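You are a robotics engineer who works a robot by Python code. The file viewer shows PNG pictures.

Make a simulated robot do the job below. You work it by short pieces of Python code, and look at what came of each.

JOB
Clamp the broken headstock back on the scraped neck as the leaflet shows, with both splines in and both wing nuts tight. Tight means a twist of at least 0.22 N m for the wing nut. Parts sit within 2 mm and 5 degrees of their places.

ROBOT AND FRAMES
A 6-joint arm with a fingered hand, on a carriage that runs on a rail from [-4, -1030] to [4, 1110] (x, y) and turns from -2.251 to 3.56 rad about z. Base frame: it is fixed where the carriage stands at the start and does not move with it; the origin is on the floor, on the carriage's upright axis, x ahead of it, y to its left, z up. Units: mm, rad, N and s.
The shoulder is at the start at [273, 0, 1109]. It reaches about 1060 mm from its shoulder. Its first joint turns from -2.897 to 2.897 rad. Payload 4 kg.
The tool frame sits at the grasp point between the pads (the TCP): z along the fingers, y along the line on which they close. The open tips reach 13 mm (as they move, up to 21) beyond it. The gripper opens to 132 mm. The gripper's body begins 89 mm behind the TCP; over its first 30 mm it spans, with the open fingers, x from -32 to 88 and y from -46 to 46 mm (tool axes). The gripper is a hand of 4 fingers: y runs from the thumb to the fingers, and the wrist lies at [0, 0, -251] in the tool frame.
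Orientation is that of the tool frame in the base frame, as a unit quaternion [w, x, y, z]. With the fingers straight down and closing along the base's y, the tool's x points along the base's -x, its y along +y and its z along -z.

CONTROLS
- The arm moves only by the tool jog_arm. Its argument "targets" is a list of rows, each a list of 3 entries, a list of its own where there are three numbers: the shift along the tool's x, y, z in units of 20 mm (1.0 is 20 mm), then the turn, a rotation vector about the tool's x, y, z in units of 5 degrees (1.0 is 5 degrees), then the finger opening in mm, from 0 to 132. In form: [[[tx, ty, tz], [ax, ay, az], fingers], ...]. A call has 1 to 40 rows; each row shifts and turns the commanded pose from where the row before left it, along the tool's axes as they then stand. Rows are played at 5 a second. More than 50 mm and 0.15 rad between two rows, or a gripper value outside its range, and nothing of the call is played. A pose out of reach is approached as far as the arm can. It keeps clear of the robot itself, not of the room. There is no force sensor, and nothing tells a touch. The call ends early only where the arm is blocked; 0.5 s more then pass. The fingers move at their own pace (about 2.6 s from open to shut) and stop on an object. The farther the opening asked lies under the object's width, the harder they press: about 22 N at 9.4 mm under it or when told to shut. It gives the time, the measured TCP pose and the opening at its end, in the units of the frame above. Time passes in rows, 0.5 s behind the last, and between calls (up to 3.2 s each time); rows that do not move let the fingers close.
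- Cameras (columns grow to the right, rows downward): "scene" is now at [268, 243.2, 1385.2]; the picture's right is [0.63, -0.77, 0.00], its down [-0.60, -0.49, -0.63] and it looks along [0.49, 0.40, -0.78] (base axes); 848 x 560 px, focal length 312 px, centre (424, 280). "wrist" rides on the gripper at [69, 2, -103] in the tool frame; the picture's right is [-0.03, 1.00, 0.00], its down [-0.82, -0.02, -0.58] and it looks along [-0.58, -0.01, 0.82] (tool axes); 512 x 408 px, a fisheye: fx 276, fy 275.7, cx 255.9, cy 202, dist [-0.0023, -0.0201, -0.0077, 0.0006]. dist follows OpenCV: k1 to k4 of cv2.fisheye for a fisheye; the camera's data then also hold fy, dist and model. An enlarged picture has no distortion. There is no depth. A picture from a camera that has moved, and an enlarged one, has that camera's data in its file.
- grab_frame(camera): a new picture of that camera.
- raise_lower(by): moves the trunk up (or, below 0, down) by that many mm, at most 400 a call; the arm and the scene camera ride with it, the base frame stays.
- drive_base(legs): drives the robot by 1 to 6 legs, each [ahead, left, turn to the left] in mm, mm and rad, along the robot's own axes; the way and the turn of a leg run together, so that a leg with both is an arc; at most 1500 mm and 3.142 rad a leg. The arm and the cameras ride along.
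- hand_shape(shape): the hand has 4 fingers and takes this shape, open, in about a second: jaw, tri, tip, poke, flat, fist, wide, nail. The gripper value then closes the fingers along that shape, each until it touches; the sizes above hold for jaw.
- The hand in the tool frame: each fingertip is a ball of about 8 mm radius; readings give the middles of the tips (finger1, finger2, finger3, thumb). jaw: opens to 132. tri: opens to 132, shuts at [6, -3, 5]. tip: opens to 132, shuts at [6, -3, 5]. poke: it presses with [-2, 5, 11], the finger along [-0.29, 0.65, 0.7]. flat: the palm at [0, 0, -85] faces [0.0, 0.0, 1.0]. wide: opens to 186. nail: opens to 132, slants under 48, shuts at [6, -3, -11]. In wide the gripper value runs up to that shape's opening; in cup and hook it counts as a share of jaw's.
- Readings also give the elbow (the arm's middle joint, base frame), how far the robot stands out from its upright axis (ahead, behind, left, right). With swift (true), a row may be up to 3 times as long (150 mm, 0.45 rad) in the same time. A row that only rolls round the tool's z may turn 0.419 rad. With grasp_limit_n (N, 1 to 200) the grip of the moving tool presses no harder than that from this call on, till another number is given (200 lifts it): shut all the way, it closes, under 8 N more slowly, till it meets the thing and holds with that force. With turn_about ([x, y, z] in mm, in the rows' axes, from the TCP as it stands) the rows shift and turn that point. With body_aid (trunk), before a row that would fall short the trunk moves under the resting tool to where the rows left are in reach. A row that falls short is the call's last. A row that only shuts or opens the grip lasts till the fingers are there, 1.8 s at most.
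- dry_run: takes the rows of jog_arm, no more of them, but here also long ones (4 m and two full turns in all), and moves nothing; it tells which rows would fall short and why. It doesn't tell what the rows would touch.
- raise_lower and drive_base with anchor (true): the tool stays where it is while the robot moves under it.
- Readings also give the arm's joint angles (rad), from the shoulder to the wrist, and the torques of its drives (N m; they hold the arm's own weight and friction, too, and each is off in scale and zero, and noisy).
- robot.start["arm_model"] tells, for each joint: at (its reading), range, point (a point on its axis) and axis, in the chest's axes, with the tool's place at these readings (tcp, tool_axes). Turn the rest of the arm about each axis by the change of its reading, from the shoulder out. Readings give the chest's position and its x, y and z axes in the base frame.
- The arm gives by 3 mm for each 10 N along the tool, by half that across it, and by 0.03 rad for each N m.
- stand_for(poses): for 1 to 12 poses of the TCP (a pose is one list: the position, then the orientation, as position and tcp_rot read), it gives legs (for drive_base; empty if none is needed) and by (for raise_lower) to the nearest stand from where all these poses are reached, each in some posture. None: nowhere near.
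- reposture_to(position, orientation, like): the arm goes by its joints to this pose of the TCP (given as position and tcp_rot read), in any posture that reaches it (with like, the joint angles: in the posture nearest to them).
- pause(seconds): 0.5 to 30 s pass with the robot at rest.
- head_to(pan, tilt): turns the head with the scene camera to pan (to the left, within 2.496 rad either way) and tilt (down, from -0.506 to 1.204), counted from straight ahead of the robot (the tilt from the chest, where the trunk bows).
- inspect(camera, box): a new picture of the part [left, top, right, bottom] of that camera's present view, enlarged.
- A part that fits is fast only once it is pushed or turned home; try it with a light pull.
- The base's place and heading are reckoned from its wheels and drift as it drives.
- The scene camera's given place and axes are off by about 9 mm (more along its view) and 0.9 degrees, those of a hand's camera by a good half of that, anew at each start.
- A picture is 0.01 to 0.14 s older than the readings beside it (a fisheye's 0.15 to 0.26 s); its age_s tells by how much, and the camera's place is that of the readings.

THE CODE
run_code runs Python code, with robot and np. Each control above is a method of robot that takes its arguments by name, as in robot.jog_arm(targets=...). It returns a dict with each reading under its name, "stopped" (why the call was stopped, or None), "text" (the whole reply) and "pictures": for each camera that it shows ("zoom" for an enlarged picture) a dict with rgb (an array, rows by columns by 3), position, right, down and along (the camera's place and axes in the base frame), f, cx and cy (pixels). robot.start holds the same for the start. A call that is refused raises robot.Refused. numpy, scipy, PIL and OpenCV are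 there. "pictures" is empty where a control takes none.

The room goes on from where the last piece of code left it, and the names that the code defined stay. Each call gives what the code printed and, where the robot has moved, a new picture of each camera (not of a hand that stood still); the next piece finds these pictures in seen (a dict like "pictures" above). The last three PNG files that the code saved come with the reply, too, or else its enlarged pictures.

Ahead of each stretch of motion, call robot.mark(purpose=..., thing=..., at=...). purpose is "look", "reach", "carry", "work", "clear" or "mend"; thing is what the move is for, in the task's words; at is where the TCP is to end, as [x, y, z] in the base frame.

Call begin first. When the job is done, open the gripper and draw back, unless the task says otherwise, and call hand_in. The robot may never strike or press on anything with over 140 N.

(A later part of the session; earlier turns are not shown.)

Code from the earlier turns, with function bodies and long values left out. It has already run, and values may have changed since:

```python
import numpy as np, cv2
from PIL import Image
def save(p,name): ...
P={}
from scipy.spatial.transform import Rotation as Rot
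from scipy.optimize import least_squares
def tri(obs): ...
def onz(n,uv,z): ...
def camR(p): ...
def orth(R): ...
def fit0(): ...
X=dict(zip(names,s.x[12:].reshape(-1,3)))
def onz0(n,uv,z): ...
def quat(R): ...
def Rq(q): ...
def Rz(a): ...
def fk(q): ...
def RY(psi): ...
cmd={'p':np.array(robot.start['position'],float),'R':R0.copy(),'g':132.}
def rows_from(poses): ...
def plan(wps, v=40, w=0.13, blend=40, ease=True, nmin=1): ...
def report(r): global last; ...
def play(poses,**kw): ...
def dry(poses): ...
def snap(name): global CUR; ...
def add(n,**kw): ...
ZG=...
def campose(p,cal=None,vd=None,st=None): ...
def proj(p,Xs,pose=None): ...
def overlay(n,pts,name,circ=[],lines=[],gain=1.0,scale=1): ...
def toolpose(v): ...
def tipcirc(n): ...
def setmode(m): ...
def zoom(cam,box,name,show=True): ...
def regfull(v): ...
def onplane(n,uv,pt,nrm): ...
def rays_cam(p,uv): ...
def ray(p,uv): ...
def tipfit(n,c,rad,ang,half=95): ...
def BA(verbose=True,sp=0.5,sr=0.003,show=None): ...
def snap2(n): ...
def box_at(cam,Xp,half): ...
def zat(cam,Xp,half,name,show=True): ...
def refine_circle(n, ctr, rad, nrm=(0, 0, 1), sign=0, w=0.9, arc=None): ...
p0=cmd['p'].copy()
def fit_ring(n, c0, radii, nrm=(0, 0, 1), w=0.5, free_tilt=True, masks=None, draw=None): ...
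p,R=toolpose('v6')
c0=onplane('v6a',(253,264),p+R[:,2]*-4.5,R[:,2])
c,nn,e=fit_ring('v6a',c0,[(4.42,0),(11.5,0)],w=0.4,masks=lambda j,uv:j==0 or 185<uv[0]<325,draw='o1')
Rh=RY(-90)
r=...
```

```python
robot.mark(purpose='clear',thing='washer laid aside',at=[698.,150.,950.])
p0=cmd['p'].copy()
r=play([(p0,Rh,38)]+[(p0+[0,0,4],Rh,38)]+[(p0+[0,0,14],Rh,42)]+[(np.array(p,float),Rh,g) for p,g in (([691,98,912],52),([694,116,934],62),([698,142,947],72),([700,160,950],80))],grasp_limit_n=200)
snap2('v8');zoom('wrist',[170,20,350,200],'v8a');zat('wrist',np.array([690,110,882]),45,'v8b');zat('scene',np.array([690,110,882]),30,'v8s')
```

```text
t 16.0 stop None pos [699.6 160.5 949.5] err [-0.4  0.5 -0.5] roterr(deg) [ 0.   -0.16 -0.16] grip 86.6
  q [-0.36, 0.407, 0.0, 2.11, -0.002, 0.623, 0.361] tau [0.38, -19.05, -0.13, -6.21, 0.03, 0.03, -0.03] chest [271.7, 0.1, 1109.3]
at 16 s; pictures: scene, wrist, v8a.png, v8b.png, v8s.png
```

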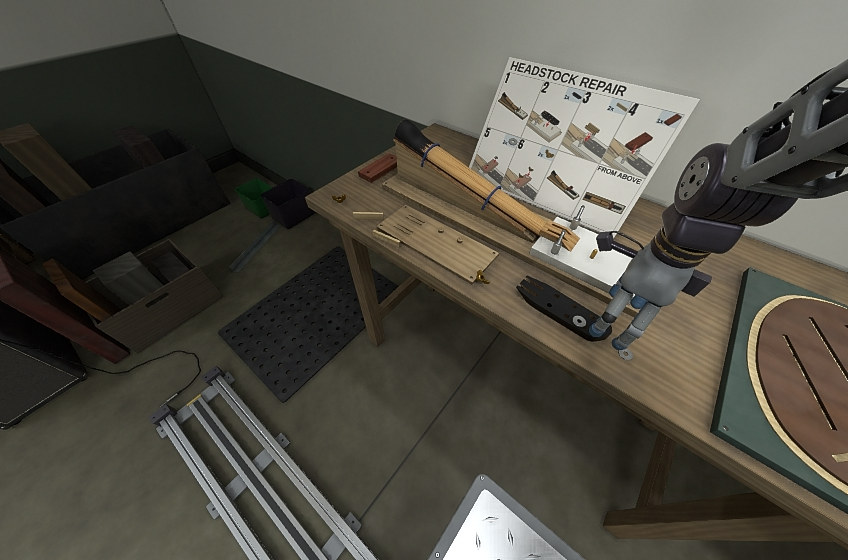

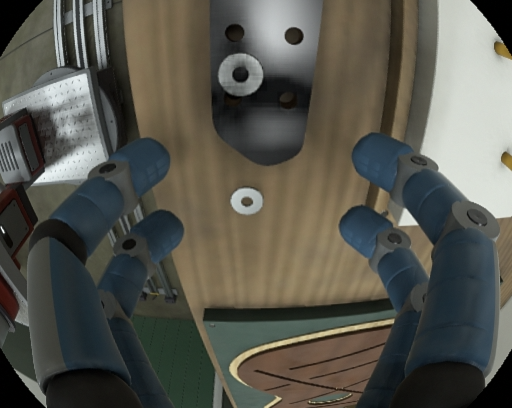

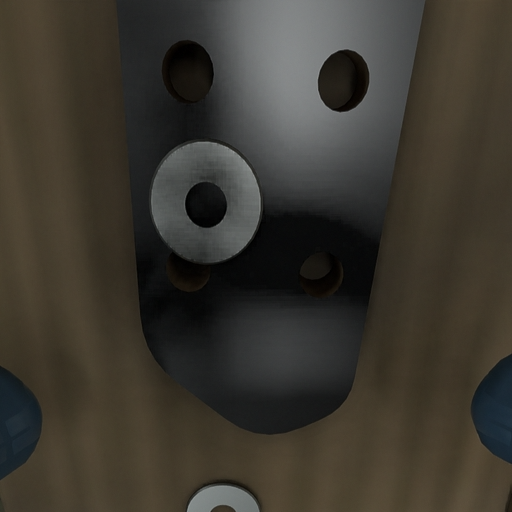

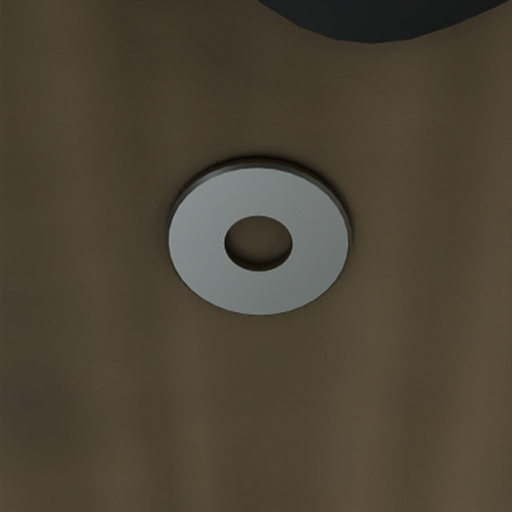

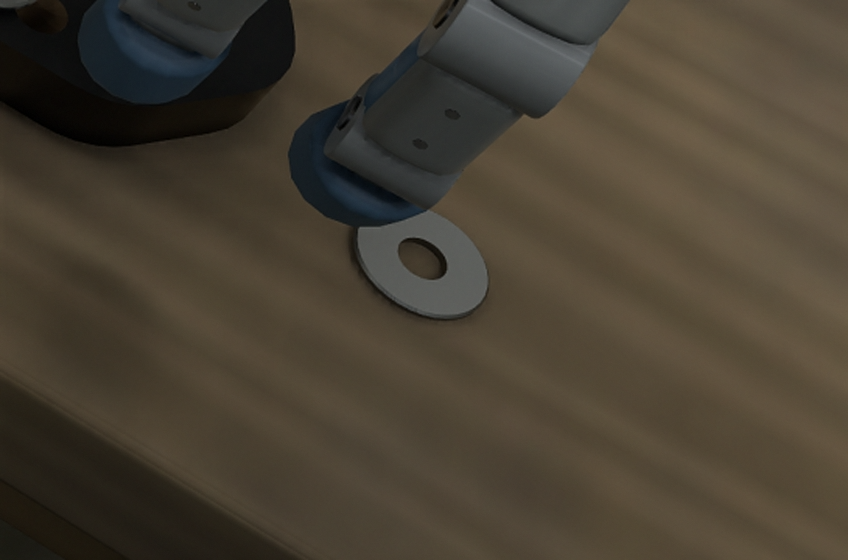

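```python
add('v8a',wA=(206,204.5),h3=(188,71.5),h4=(343.5,81),h6=(321,273.5));add('v8b',wB2=(258.5,243));add('v8s',wB2=(422.5,258.5));add('v6s',h6=(360,334),wA=(224,377),h4=(167,218),h3=(87,321))
ZG[0].append('h6')
zoom('wrist',[452,20,512,80],'v8c');zoom('wrist',[452,130,512,190],'v8d');zoom('wrist',[390,195,450,255],'v8e')
```

```text
at 16 s; pictures: v8c.png, v8d.png, v8e.png
```

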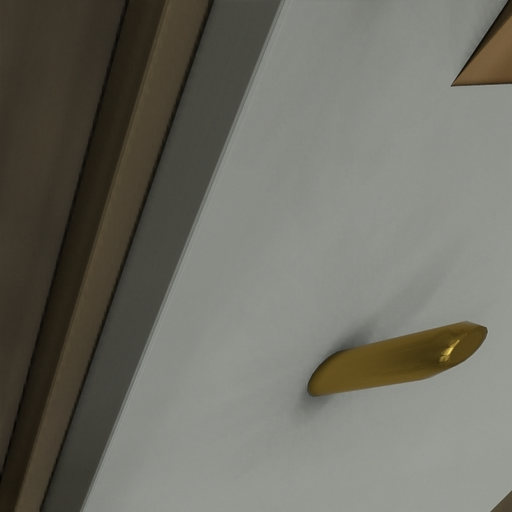

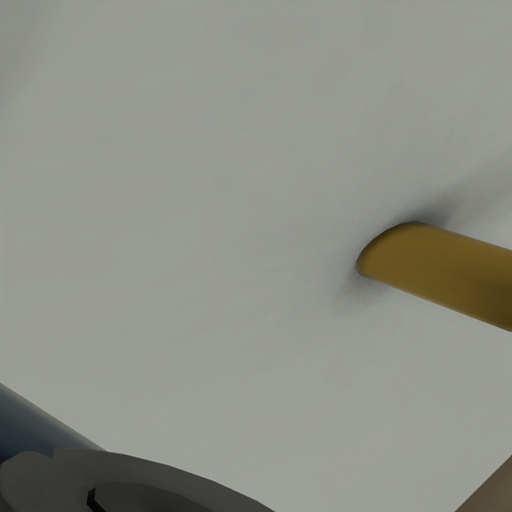

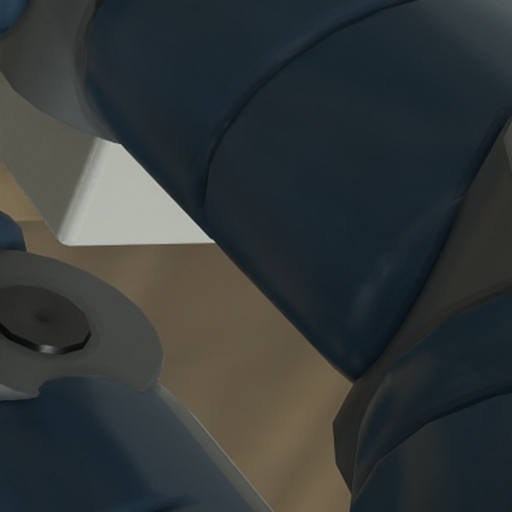

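```python
add('v8c',p1=(469,346),n1=(451,86));add('v8e',c4=(60,244))
BA(sp=0.8,show=['wA','wB2','h1','h2','h3','h4','h6','p1','p2','n1','n2','sF','sB','jb','c4'])
zh=X['h1'][2];hc=(X['h3']+X['h4'])/2;ax=((X['h1']+X['h2'])/2-hc);ax[2]=0;ax/=np.linalg.norm(ax);lat=np.array([ax[1],-ax[0],0])
print('hc',hc,'ang',np.degrees(np.arctan2(-ax[0],ax[1])))
for n,uv in [('v8a',(118,0)),('v8a',(143,335)),('v8a',(424,0)),('v8a',(352,390)),('v8a',(268,434)),('v1b',(10,213)),('v1b',(270,171)),('v1b',(470,172)),('v1b',(470,202)),('v1b',(10,444)),('v1b',(250,413))]:
    Y=onz(n,uv,zh)-hc;print(n,uv,round(Y@ax,1),round(Y@lat,1))
for k in ['h1','h2','h3','h4','h6','wA','s1a','s1b','s2a','s2b']: Y=X[k]-hc;print(k,round(Y@ax,2),round(Y@lat,2))
```

```text
cost 34.5 n 333 wrist [ 0.02 -0.74 -2.44] [0.24 0.12 0.13] +- [0.38 0.78 1.7 ] [0.12 0.15 0.29] 
scene [ 6.8  -1.65 -7.09] [0.67 0.49 0.32]
  v0 [ 0.57 -0.19  0.22] [ 0.   -0.18 -0.1 ]
  v1 [-0.4   0.1  -0.24] [-0.03  0.12  0.34]
  v2 [-0.39 -0.45  1.2 ] [-0.02 -0.04 -0.09]
  v3 [-0.06 -0.02 -0.49] [ 0.05 -0.01 -0.11]
  v4 [-0.05  0.   -0.08] [-0. -0.  0.]
  v6 [-1.13  0.67 -1.43] [-0.06  0.01 -0.03]
  v8 [1.67 0.02 0.67] [ 0.06 -0.06  0.05]
  wA [693.   204.   899.26] [0.79 0.92 1.7 ]
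  wB2 [692.18 112.94 882.97] [0.8  0.96 1.75]
  h1 [693.52 262.72 897.39] [0.94 0.96 1.7 ]
  h2 [723.57 260.5  897.42] [0.95 1.01 1.71]
  h3 [690.8  226.83 897.37] [0.83 0.92 1.7 ]
  h4 [720.76 224.5  897.41] [0.85 0.98 1.71]
  h6 [718.09 188.78 897.41] [0.82 0.98 1.71]
  p1 [840.35 244.25 945.17] [1.48 1.35 1.94]
  p2 [869.75 172.53 945.19] [1.48 1.44 1.95]
  n1 [830.81 285.04 921.27] [1.16 1.34 1.77]
  n2 [884.87 284.55 921.27] [1.3  1.53 1.78]
  sF [806.76 311.57 982.43] [1.3  1.32 1.8 ]
  sB [907.18 311.25 982.43] [1.54 1.68 1.82]
  jb [781.13 103.11 882.54] [1.14 1.34 1.99]
  c4 [790.38 117.67 921.3 ] [0.96 1.2  1.77]
big: []
hc [705.78 225.67 897.39] ang -4.399432083201339
v8a (118, 0) 10.0 -27.6
v8a (143, 335) -51.8 -25.7
v8a (424, 0) 12.8 28.0
v8a (352, 390) -63.3 26.2
v8a (268, 434) -76.6 6.0
v1b (10, 213) 9.7 -28.0
v1b (270, 171) 65.2 -28.4
v1b (470, 172) 107.4 -21.4
v1b (470, 202) 107.9 -14.7
v1b (10, 444) 4.5 28.2
v1b (250, 413) 60.8 28.9
h1 36.0 -15.07
h2 36.09 15.07
h3 0.01 -15.03
h4 -0.01 15.03
h6 -35.84 15.11
wA -22.59 -11.08
s1a 65.14 -14.39
s1b 65.1 -8.12
s2a 65.07 8.26
s2b 65.19 14.81
at 16 s; pictures: none, as the robot has not moved
```

```python
gp=hc+6*ax;gp[2]=896.5;Rg=RY(-94.4)
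robot.mark(purpose='reach',thing='headstock',at=[float(v) for v in gp])
r=robot.hand_shape(shape='jaw');cmd['g']=132
r=play(plan([(gp+[0,0,40],Rg,76),(gp,Rg,76)],v=17,blend=22));print(r['fingertips'])
snap2('v9');zat('scene',gp,50,'v9s');zoom('wrist',[130,0,380,250],'v9a')
```

```text
t 19.3 stop None pos [707.  231.4 894.7] err [ 0.76 -0.25 -1.8 ] roterr(deg) [-0.32  0.01  0.1 ] grip 77.1
  q [-0.494, 0.567, 0.0, 2.023, -0.007, 0.555, 0.572] tau [-0.06, -22.8, -0.25, -5.72, -0.01, -0.03, -0.04] chest [271.7, 0.1, 1109.4]
[[17.5, 45.9, 6.7], [-18.0, 45.7, 5.9], [-17.6, -46.1, 6.5], [18.9, -45.7, 6.0]]
at 19 s; pictures: scene, wrist, v9s.png, v9a.png
```

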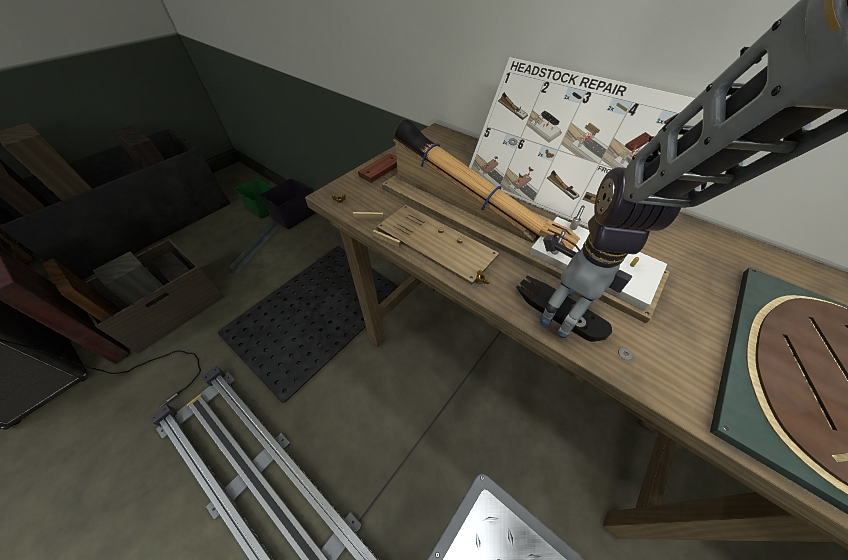

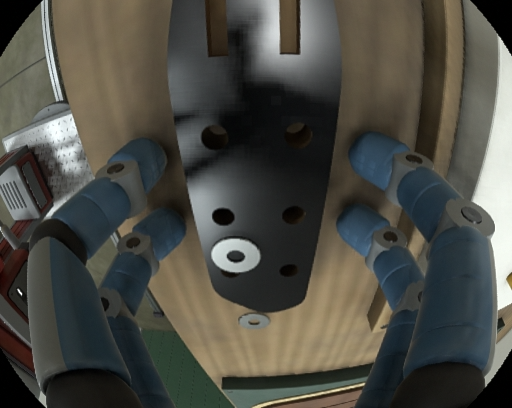

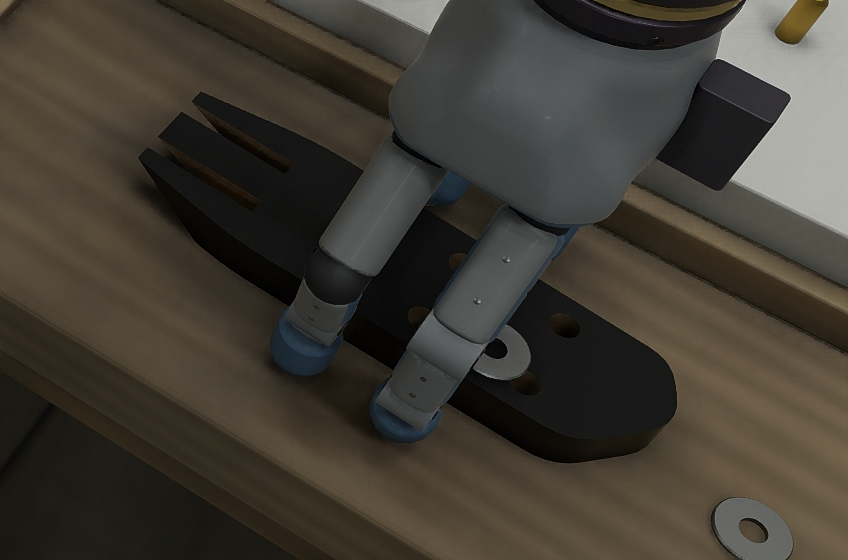

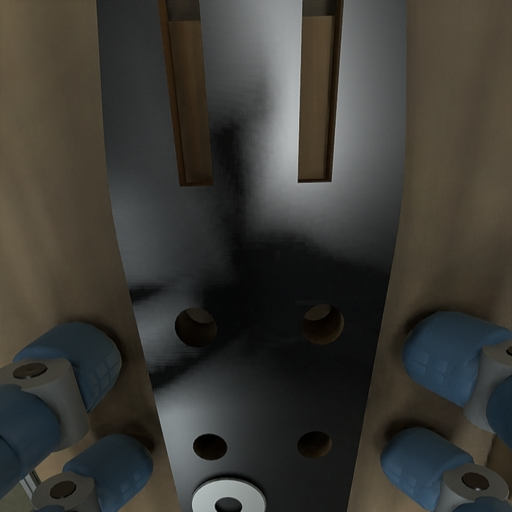

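```python
# headstock frame: x lateral (toward the back of the bench), y toward the fork, z up; origin between the middle holes on the top face
HS={'h1':(-15,36,0),'h2':(15,36,0),'h3':(-15,0,0),'h4':(15,0,0),'h5':(-15,-36,0),'h6':(15,-36,0),'s1a':(-14.5,65,0),'s1b':(-8.1,65,0),'s2a':(8.1,65,0),'s2b':(14.5,65,0)}
def camtool(n):
    p,R=toolpose(P[n]['view']);o,Rc=campose(P[n]);return R.T@(o-p),R.T@Rc
def pnp(model,obs,t0,R0_,frame='tool',tilt_sd=0.05):
    def f(x):
        R=R0_@Rot.from_rotvec(x[3:]).as_matrix();r=[]
        for k,n,uv in obs:
            r+=list(proj(P[n],x[:3]+R@np.array(model[k],float),camtool(n) if frame=='tool' else campose(P[n]))[0]-uv)
        return np.r_[r,x[3:5]/tilt_sd]
    s=least_squares(f,np.r_[t0,0,0,0],loss='soft_l1',f_scale=1.5);x=s.x
    print('pnp t',x[:3],'drot',np.degrees(x[3:]),'rms px',np.sqrt(np.mean(s.fun**2)).round(2),'sd',np.sqrt(np.diag(np.linalg.inv(s.jac.T@s.jac)))*[1,1,1,57,57,57])
    return x[:3],R0_@Rot.from_rotvec(x[3:]).as_matrix()
zoom('wrist',[185,110,325,290],'v9b')
ob=[('h1','v9a',(196,327)),('h2','v9a',(323,324)),('h3','v9a',(210,446.5)),('h4','v9a',(315,444)),('s1a','v9a',(180,186)),('s1b','v9a',(213,185)),('s2a','v9a',(298,183)),('s2b','v9a',(332,182))]
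RHt=np.array([[0,1,0],[1,0,0],[0,0,-1.]])
tH,RH=pnp(HS,ob,[-6,0,0],RHt)
for k,n,uv in ob: add(n,**{k:uv})
```

```text
pnp t [-6.84 -0.78 -1.71] drot [ 1.6  -0.14  0.02] rms px 0.53 sd [0.11 0.17 0.34 0.63 1.01 0.18]
at 19 s; pictures: v9b.png
```

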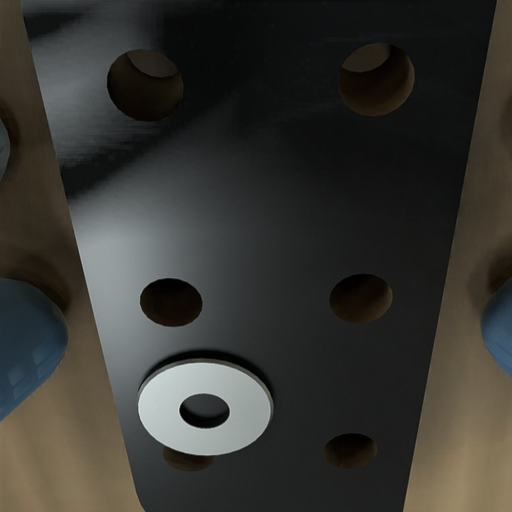

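```python
p1_=cmd['p']+cmd['R']@np.array([0,-0.7,-2.0])
r=play([(p1_,Rg,62),(p1_,Rg,45),(p1_,Rg,45),(p1_,Rg,45)]);print(r['fingertips'])
snap2('v10');zoom('wrist',[185,110,325,290],'v10b');zoom('wrist',[185,10,325,150],'v10a')
```

```text
t 21.2 stop None pos [704.9 233.3 897.8] err [-0.64  1.6  -0.7 ] roterr(deg) [-0.16  0.01  0.1 ] grip 50.9
  q [-0.496, 0.562, 0.0, 2.023, -0.007, 0.559, 0.574] tau [-0.07, -22.85, -0.04, -6.19, -0.05, 0.03, 0.02] chest [271.7, 0.1, 1109.3]
[[18.0, 32.9, 5.1], [-17.4, 32.4, 5.2], [-18.0, -32.4, 5.6], [17.9, -33.1, 5.2]]
at 21 s; pictures: scene, wrist, v10b.png, v10a.png
```

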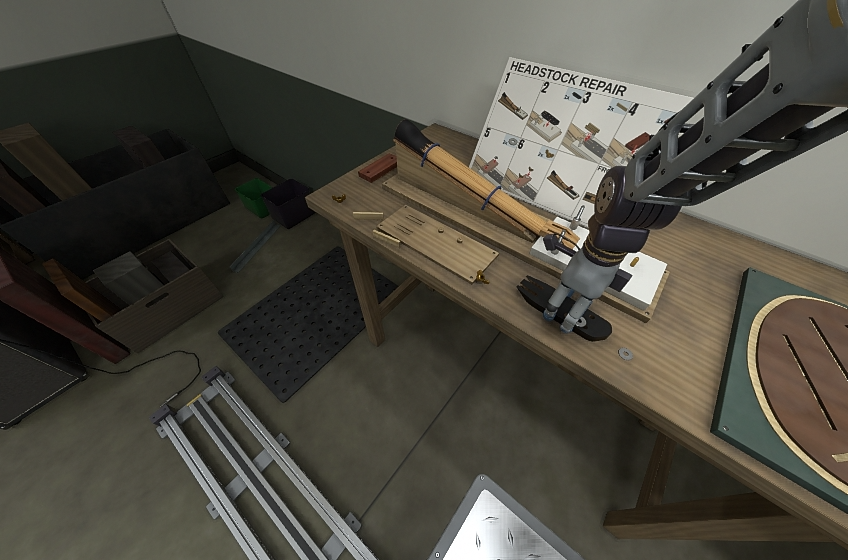

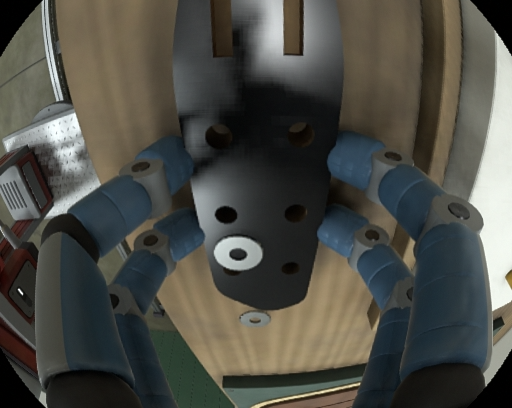

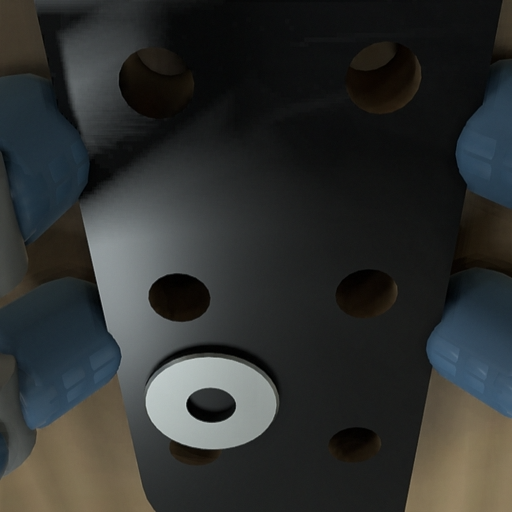

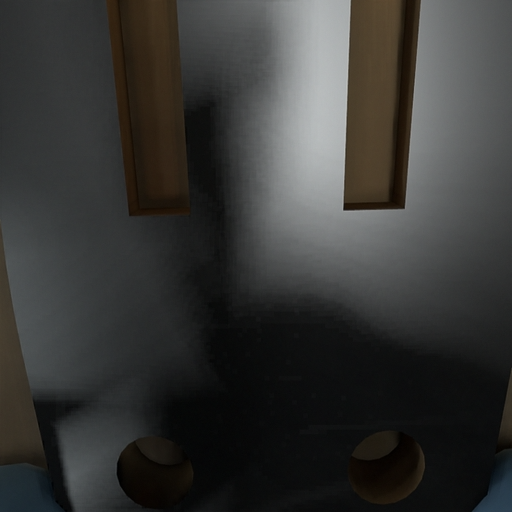

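```python
robot.mark(purpose='carry',thing='headstock',at=[855.,215.,938.])
p0=cmd['p'].copy()
r=play(plan([(p0+[0,-2,45],Rg,45),([735,200,978],RY(-92.5),45),([792,190,980],RY(-90.5),45)],v=17,blend=25));print(r['fingertips'])
snap2('v11');zoom('wrist',[185,110,325,290],'v11b');zoom('wrist',[185,10,325,150],'v11a',False)
zat('wrist',X['p1']-[0,0,10],45,'v11p');zat('scene',np.array([820,230,950]),60,'v11s')
```

```text
t 24.1 stop None pos [792.4 191.8 979.8] err [ 0.4  1.8 -0.2] roterr(deg) [ 0.    0.16 -0.15] grip 50.3
  q [-0.353, 0.531, 0.0, 1.782, 0.003, 0.833, 0.361] tau [-0.71, -24.36, -0.25, -7.75, -0.09, -0.06, 0.03] chest [271.7, 0.1, 1109.4]
[[17.8, 31.7, 5.1], [-17.4, 32.4, 5.2], [-18.0, -32.4, 5.6], [17.9, -33.1, 5.2]]
at 24 s; pictures: scene, wrist, v11b.png, v11p.png, v11s.png
```

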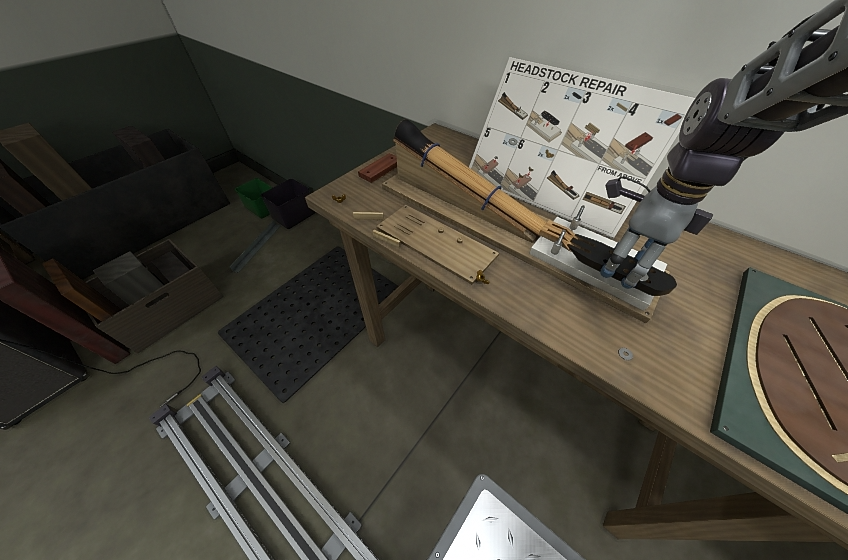

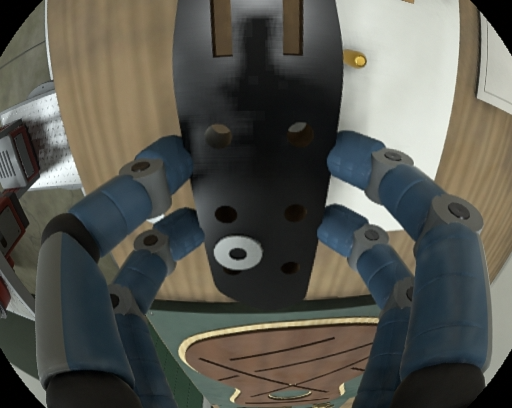

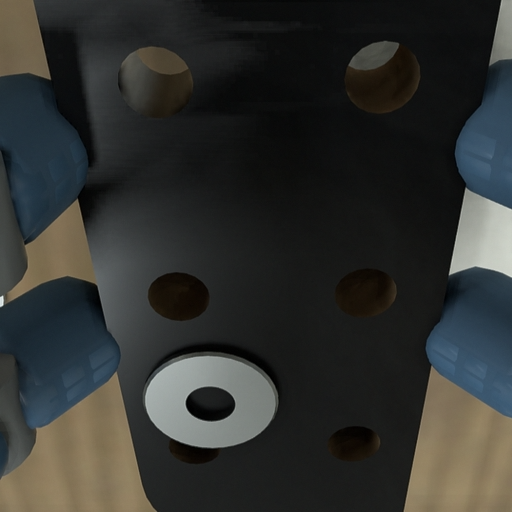

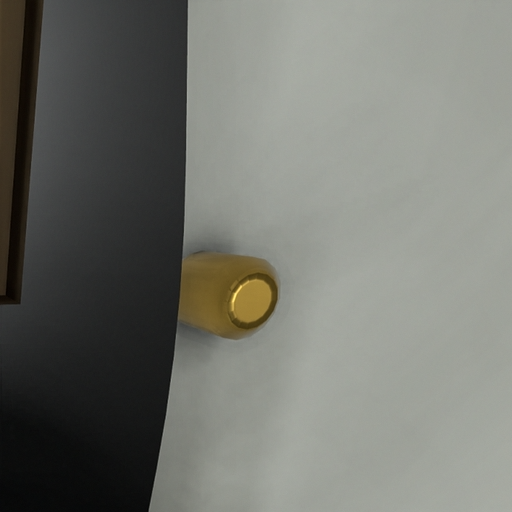

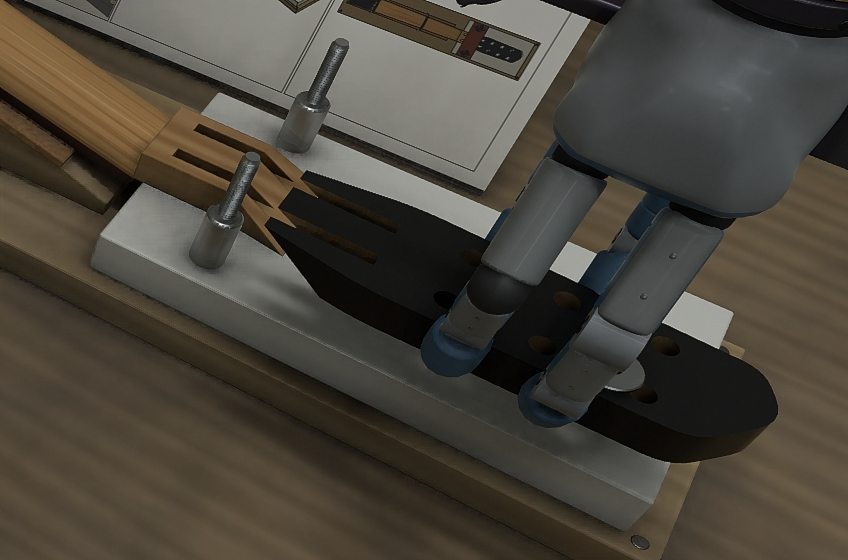

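```python
zoom('wrist',[385,0,445,40],'v11n');zoom('wrist',[450,70,510,130],'v11l');zoom('wrist',[120,195,200,335],'v11g')
```

```text
at 24 s; pictures: v11n.png, v11l.png, v11g.png
```

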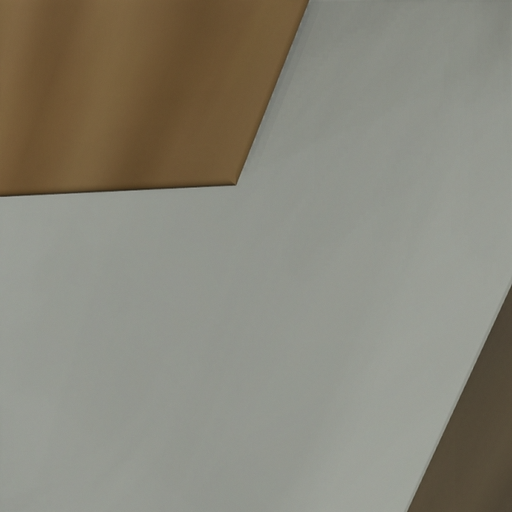

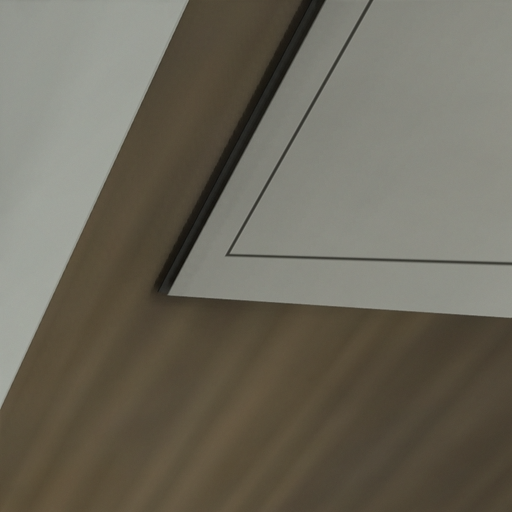

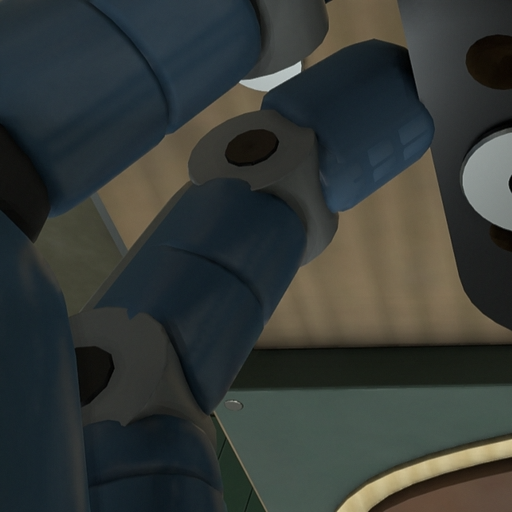

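```python
add('v11p',p1=(252,300));add('v11n',n2=(237,185));add('v11l',lf=(168,295),lf2=(227,255))
add('v0_pins',lf2=(364,405));add('v1c',lf2=(345,363));add('v0_studs',lf2=(39,383));add('b3',lf2=(759,309))
add('v9b',h1=(145.5,85.5),h2=(376.5,79.5),h3=(171,302.5),h4=(361,298),h6=(351,451),wA=(204.5,410.5))
BA(sp=0.9,show=['p1','p2','n1','n2','sF','sB','c1','c2','c3','c4','lf','lf2'])
ob=[('h1','v11b',(155.5,82)),('h2','v11b',(382.5,77.5)),('h3','v11b',(178.5,296.5)),('h4','v11b',(366,292.5)),('h6','v11b',(354.5,443.5))]
im=P['v11a']['rgb'];Image.fromarray(im).save('o1.png')
tH,RH=pnp(HS,ob,[-6,0,0],RHt)
for n,uv in [('v11n',(408,511)),('v11n',(511,286)),('v11l',(188,0)),('v11l',(0,408))]: print(onz(n,uv,X['c3'][2]))
```

```text
cost 39.5 n 389 wrist [-0.01 -0.67 -2.16] [ 0.24  0.11 -0.01] +- [0.37 0.74 1.42] [0.11 0.13 0.22] 
scene [ 7.87 -1.64 -7.26] [0.58 0.39 0.2 ]
  v0 [ 0.55 -0.23  0.25] [-0.01 -0.14 -0.08]
  v1 [-0.44  0.05 -0.36] [-0.03  0.13  0.37]
  v11 [-0.37 -0.84  0.27] [-0.   -0.04 -0.06]
  v2 [-0.36 -0.44  0.98] [-0.02 -0.07 -0.05]
  v3 [-0.04 -0.03 -0.75] [ 0.07  0.   -0.08]
  v4 [-0.09 -0.01 -0.18] [-0. -0.  0.]
  v6 [-1.11  0.67 -1.68] [-0.06  0.01 -0.02]
  v8 [ 2.01 -0.02  0.54] [ 0.03 -0.01  0.08]
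  v9 [0.2  1.11 0.5 ] [-0.02  0.01 -0.04]
  p1 [841.65 244.48 943.59] [0.85 0.98 1.53]
  p2 [871.19 172.58 943.61] [0.98 1.02 1.54]
  n1 [830.69 285.1  920.63] [0.84 0.99 1.56]
  n2 [884.63 284.76 920.63] [0.93 1.12 1.57]
  sF [806.7  311.72 981.73] [1.02 0.99 1.61]
  sB [906.98 311.63 981.73] [1.27 1.24 1.63]
  c1 [791.68 355.99 920.58] [1.   1.01 1.57]
  c2 [922.56 356.07 920.61] [1.32 1.31 1.58]
  c3 [922.53 116.93 920.62] [1.16 1.17 1.58]
  c4 [790.8  117.52 920.68] [0.8  0.88 1.57]
  lf [979.71 227.21 887.48] [2.78 1.37 2.67]
  lf2 [981.86 236.03 894.28] [3.12 1.38 2.87]
big: []
pnp t [-7.52  0.02  0.09] drot [ 0.57  0.02 -0.  ] rms px 0.23 sd [0.21 0.08 0.33 0.37 0.61 0.15]
[922.83 251.59 920.62]
[922.76 274.56 920.62]
[922.59 277.24 920.62]
[922.44 210.17 920.62]
at 24 s; pictures: o1.png
```

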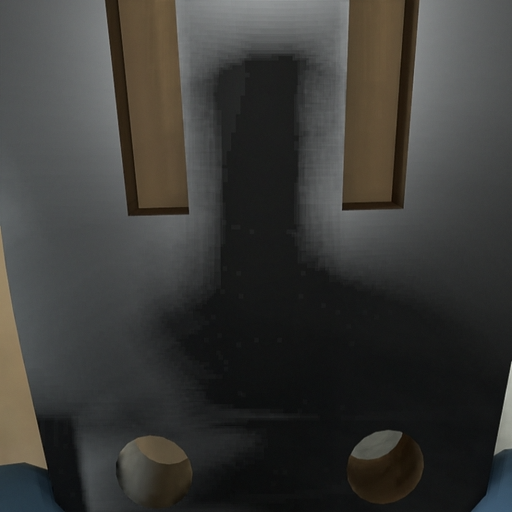

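```python
ob+=[('s1a','v11a',(128,215)),('s1b','v11a',(189,214)),('s2a','v11a',(342,210)),('s2b','v11a',(404,208))]
tH,RH=pnp(HS,ob,[-6,0,0],RHt)
Rp=RY(-90.1)
r=play(plan([([851,194,974],Rp,45),([856.5,215.5,966],Rp,45),([856.5,215.5,963],Rp,45)],v=14,blend=9))
snap2('v12');zoom('wrist',[185,110,325,290],'v12b',False);zoom('wrist',[185,0,325,150],'v12a');zat('scene',np.array([850,255,945]),36,'v12s')
```

```text
pnp t [-7.55  0.02  0.05] drot [ 1.1  -0.27  0.  ] rms px 0.83 sd [0.06 0.07 0.18 0.31 0.59 0.08]
t 26.3 stop None pos [855.3 215.8 963.2] err [-1.2  0.3  0.2] roterr(deg) [ 0.    0.16 -0.06] grip 50.3
  q [-0.354, 0.688, 0.0, 1.539, 0.002, 0.918, 0.356] tau [0.13, -28.34, -0.2, -8.22, 0.02, -0.04, 0.02] chest [271.7, 0.1, 1109.3]
at 26 s; pictures: scene, wrist, v12a.png, v12s.png
```

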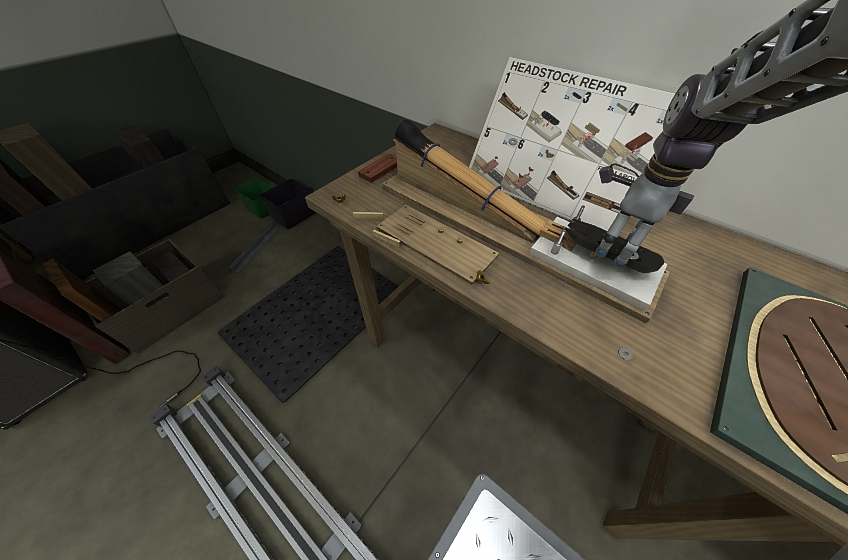

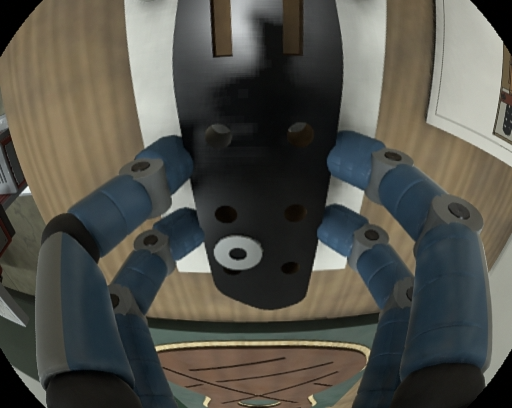

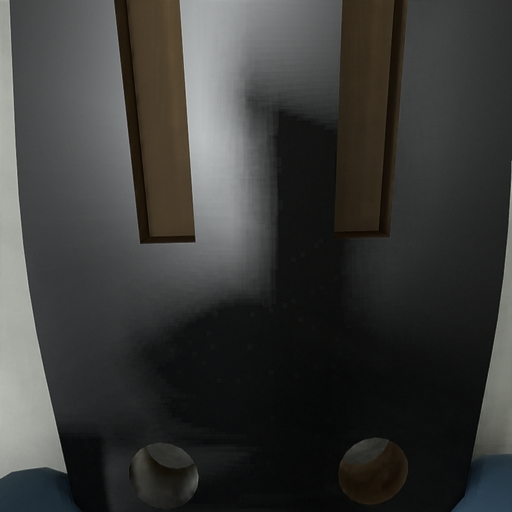

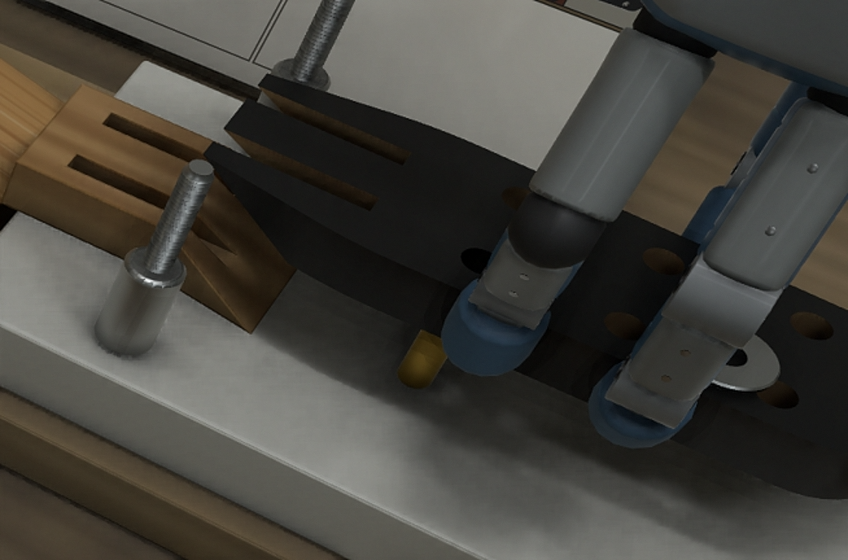

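```python
zoom('wrist',[160,245,220,305],'v12c');zoom('wrist',[400,95,460,155],'v12l');zoom('wrist',[300,240,360,300],'v12d')
zoom('wrist',[100,20,180,140],'v12e',False);zoom('wrist',[345,20,425,140],'v12f',False)
from scipy.ndimage import map_coordinates
def edge_pts(n,A,B,nrm,w=2.0,N=25,sign=0):
    # strongest edge across the world segment A-B, searched along nrm; returns pixels
    g=cv2.GaussianBlur(P[n]['rgb'].astype(float).mean(2),(0,0),0.9);out=[];H,W=g.shape
    for t in np.linspace(0,1,N):
        c=np.array(A,float)*(1-t)+np.array(B,float)*t;rr=np.linspace(-w,w,81);uv=proj(P[n],c+np.outer(rr,nrm))
        if (uv<2).any() or (uv[:,0]>W-2).any() or (uv[:,1]>H-2).any(): continue
        d=np.gradient(map_coordinates(g,[uv[:,1]-0.5,uv[:,0]-0.5],order=1));d=np.abs(d) if sign==0 else sign*d;i=np.argmax(d)
        if 0<i<80: out.append(uv[i])
    return np.array(out)
zp=X['c4'][2]
for n,xx in (('v12e',791.0),('v12f',922.6)):
    e=edge_pts(n,[xx,235,zp],[xx,280,zp],np.array([1.,0,0]),w=3.5);Y=np.array([onz(n,u,zp) for u in e]);print(n,Y[::4,:2].round(2).tolist())
```

```text
v12e [[790.48, 235.0], [790.48, 242.5], [790.48, 250.0], [790.48, 257.5], [790.48, 265.0], [790.48, 272.5], [790.48, 280.0]]
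v12f [[920.06, 235.0], [920.06, 242.5], [920.15, 250.0], [920.06, 257.5], [920.15, 265.0], [920.15, 272.5], [920.06, 280.0]]
at 26 s; pictures: v12c.png, v12l.png, v12d.png
```

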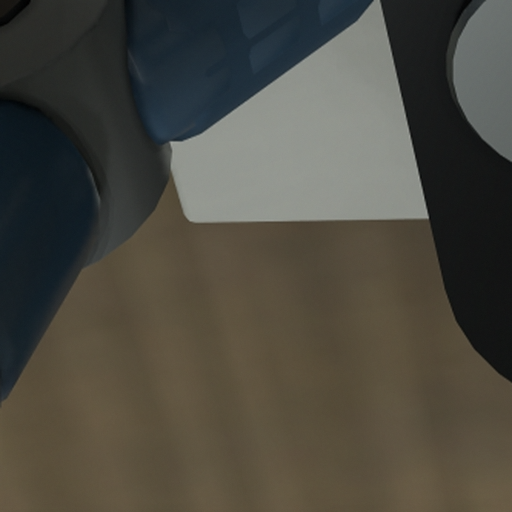

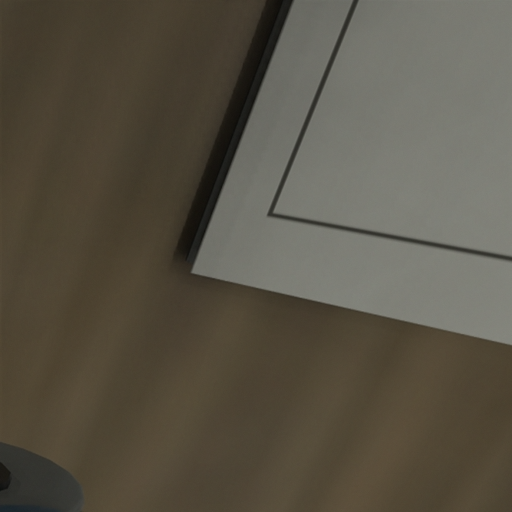

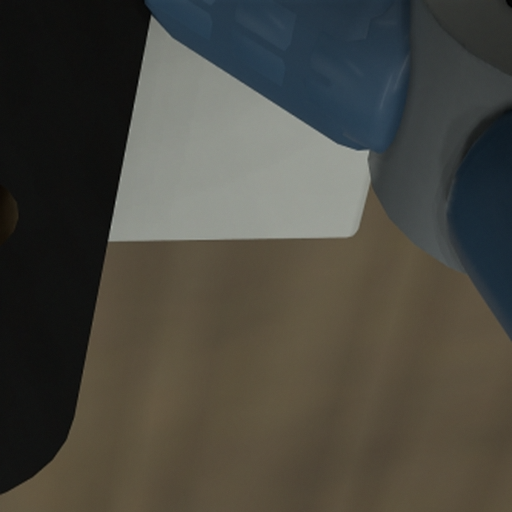

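```python
add('v12c',c4=(188,223));add('v12d',c3=(356,237));add('v12l',lf=(191,273),lf2=(269,214))
BA(sp=0.9,show=['p1','p2','n1','n2','sF','sB','c1','c2','c3','c4'])
for n,xx in (('v12e',791.0),('v12f',922.6)):
    e=edge_pts(n,[xx,235,zp],[xx,280,zp],np.array([1.,0,0]),w=3.5);Y=np.array([onz(n,u,X['c4'][2]) for u in e]);print(n,Y[::8,:2].round(2).tolist())
p,R=toolpose('v12');W=lambda k:p+R@(tH+RH@np.array(HS[k],float))
print('tool',p);print('h1',W('h1'),'h6',W('h6'))
overlay('v12s',[W(k) for k in HS]+[X['sF'],X['n1']],'o1',[(W(k),5) for k in ('h1','h2','h3','h4','h5','h6')]+[(np.r_[X['p1'][:2],X['c4'][2]],4.6)],gain=2)
```

```text
cost 44.0 n 403 wrist [-0.06 -0.7  -2.22] [ 0.29  0.13 -0.03] +- [0.37 0.75 1.41] [0.11 0.12 0.19] 
scene [ 8.52 -2.02 -7.55] [0.52 0.29 0.2 ]
  v0 [ 0.86 -0.43  0.31] [ 0.01 -0.11 -0.07]
  v1 [-0.21 -0.   -0.44] [-0.01  0.19  0.39]
  v11 [-0.71 -0.75 -0.04] [-0.01  0.   -0.01]
  v12 [ 0.9  -0.34  1.44] [-0.04 -0.1  -0.11]
  v2 [-0.44 -0.38  0.79] [-0.02 -0.02 -0.04]
  v3 [-0.22  0.1  -0.95] [ 0.07  0.01 -0.06]
  v4 [-0.29  0.12 -0.31] [-0.   -0.    0.01]
  v6 [-1.29  0.77 -1.86] [-0.06  0.01 -0.02]
  v8 [1.77 0.04 0.33] [-0.01  0.02  0.1 ]
  v9 [-0.14  1.19  0.37] [-0.02  0.01 -0.03]
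  p1 [841.15 244.8  943.41] [0.8  0.88 1.51]
  p2 [870.63 172.98 943.43] [0.92 0.9  1.53]
  n1 [830.25 285.4  920.39] [0.77 0.9  1.52]
  n2 [884.07 285.12 920.39] [0.84 1.01 1.53]
  sF [806.41 311.97 981.45] [0.98 0.91 1.58]
  sB [906.43 311.96 981.45] [1.22 1.12 1.6 ]
  c1 [791.27 356.25 920.34] [0.92 0.95 1.53]
  c2 [921.88 356.37 920.36] [1.22 1.19 1.54]
  c3 [921.51 117.55 920.48] [0.9  1.04 1.54]
  c4 [790.66 117.74 920.36] [0.69 0.76 1.52]
big: []
v12e [[790.76, 234.89], [790.76, 249.93], [790.76, 264.96], [790.85, 280.0]]
v12f [[921.97, 234.89], [922.05, 249.93], [921.97, 264.96], [922.05, 280.0]]
tool [856.2  215.46 964.64]
h1 [841.35 243.97 965.21] h6 [871.01 171.84 963.98]
at 26 s; pictures: o1.png
```

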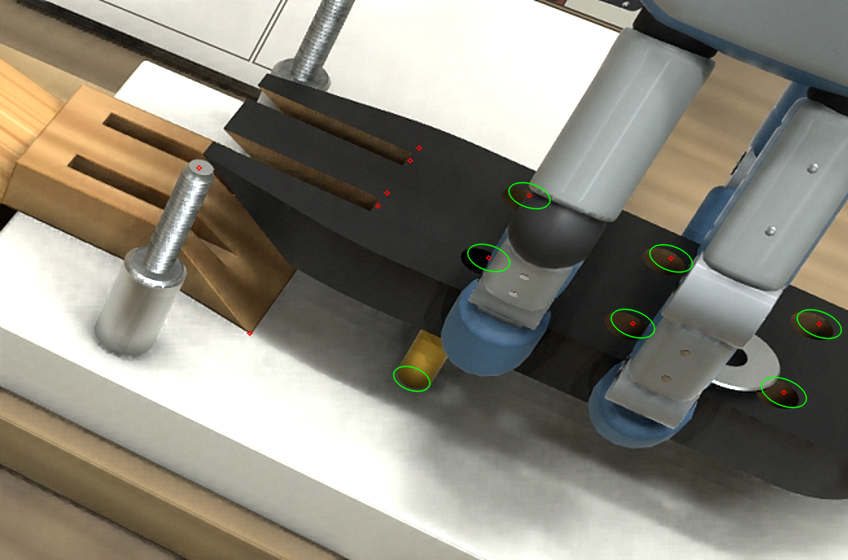

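```python
zp=X['c4'][2]
cc=[(np.r_[X[k][:2],z],r_) for k in('p1','p2') for z,r_ in((zp,4.6),(X['p1'][2],3))]
overlay('v0s_pins',[],'o1',cc,gain=1.3);overlay('v1c',[],'o2',cc,scale=2);overlay('v8c',[],'o3',cc,scale=2)
```

```text
at 26 s; pictures: o1.png, o2.png, o3.png
```

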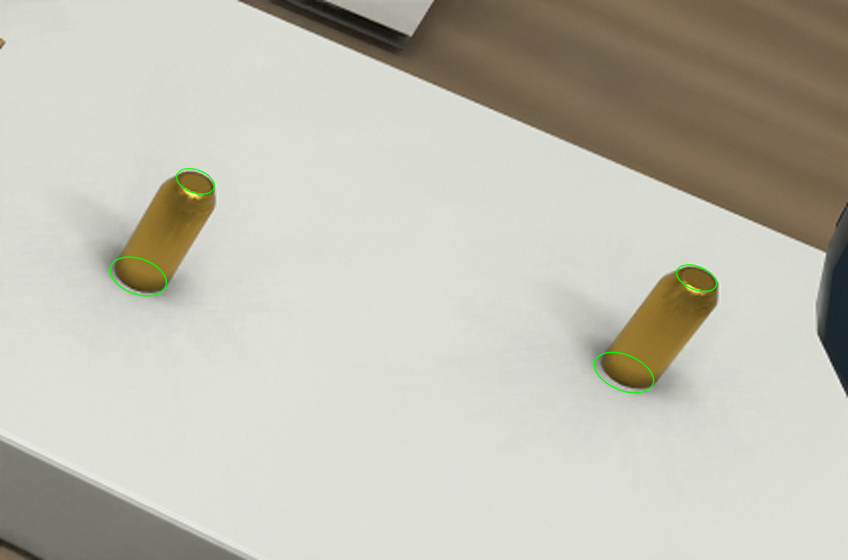

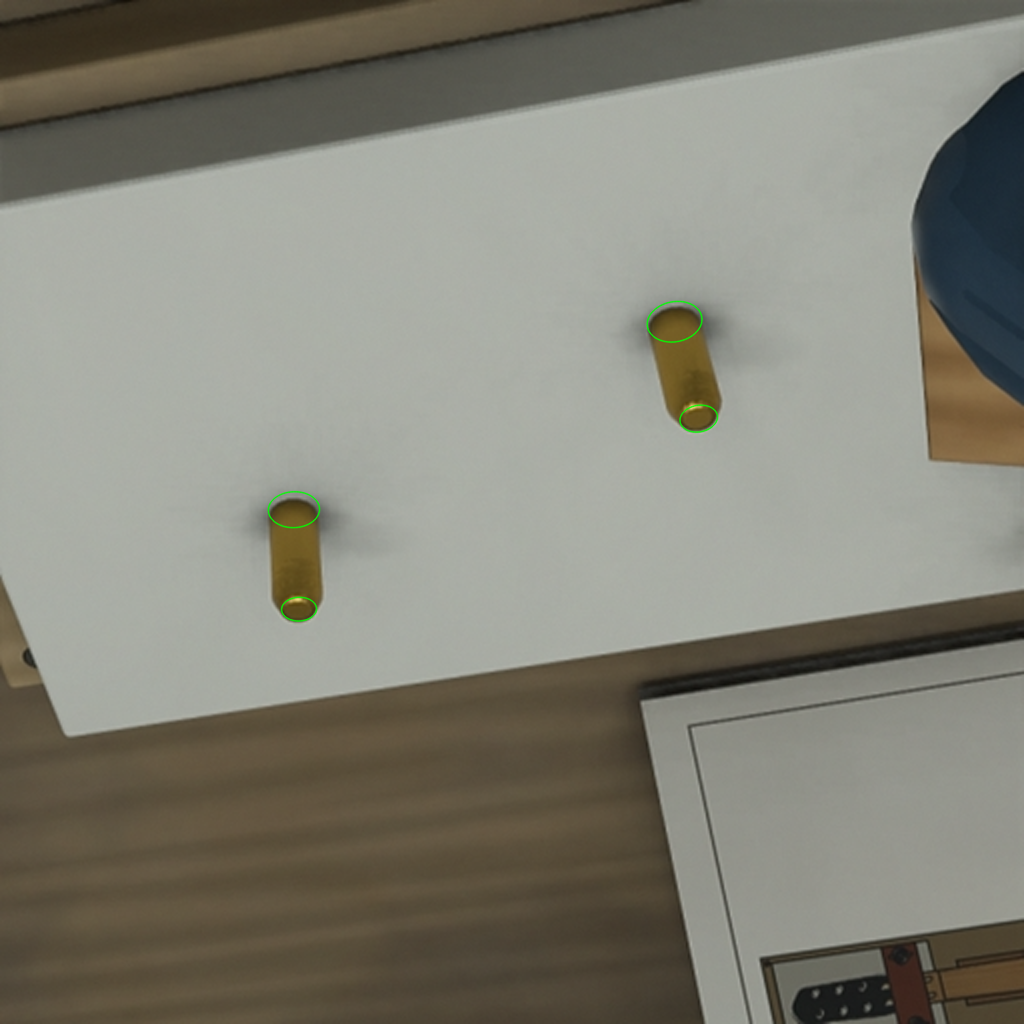

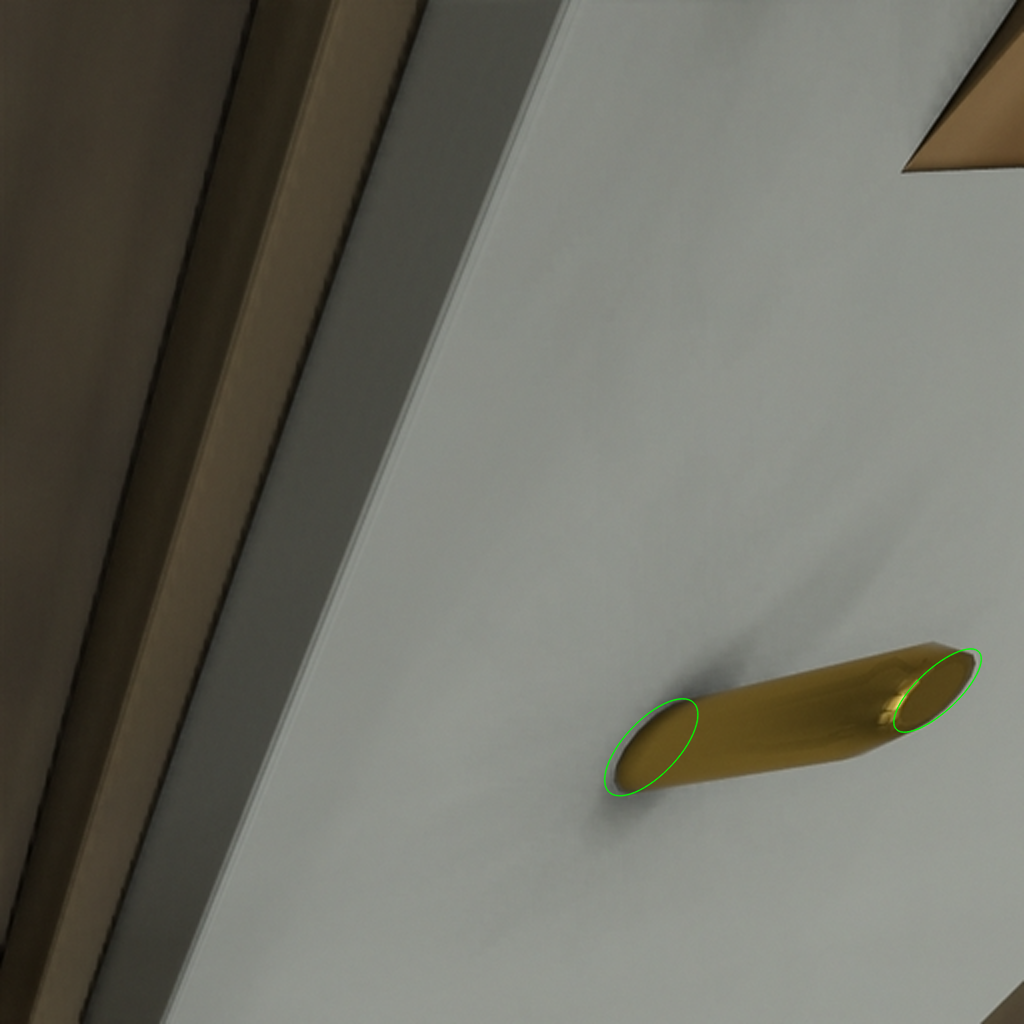

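```python
r=play([(np.array([856.4,215.8,z]),Rp,45) for z in (961.,958.,955.,952.,950.)])
snap2('v13');zoom('wrist',[185,110,325,290],'v13b');zat('scene',np.array([850,255,945]),36,'v13s')
```

```text
t 27.6 stop None pos [856.7 216.  950.7] err [0.3 0.2 0.7] roterr(deg) [ 0.    0.32 -0.06] grip 50.3
  q [-0.354, 0.707, 0.0, 1.541, 0.003, 0.899, 0.354] tau [-0.42, -27.44, -0.08, -9.27, 0.06, -0.92, 0.05] chest [271.6, 0.0, 1109.4]
at 28 s; pictures: scene, wrist, v13b.png, v13s.png
```

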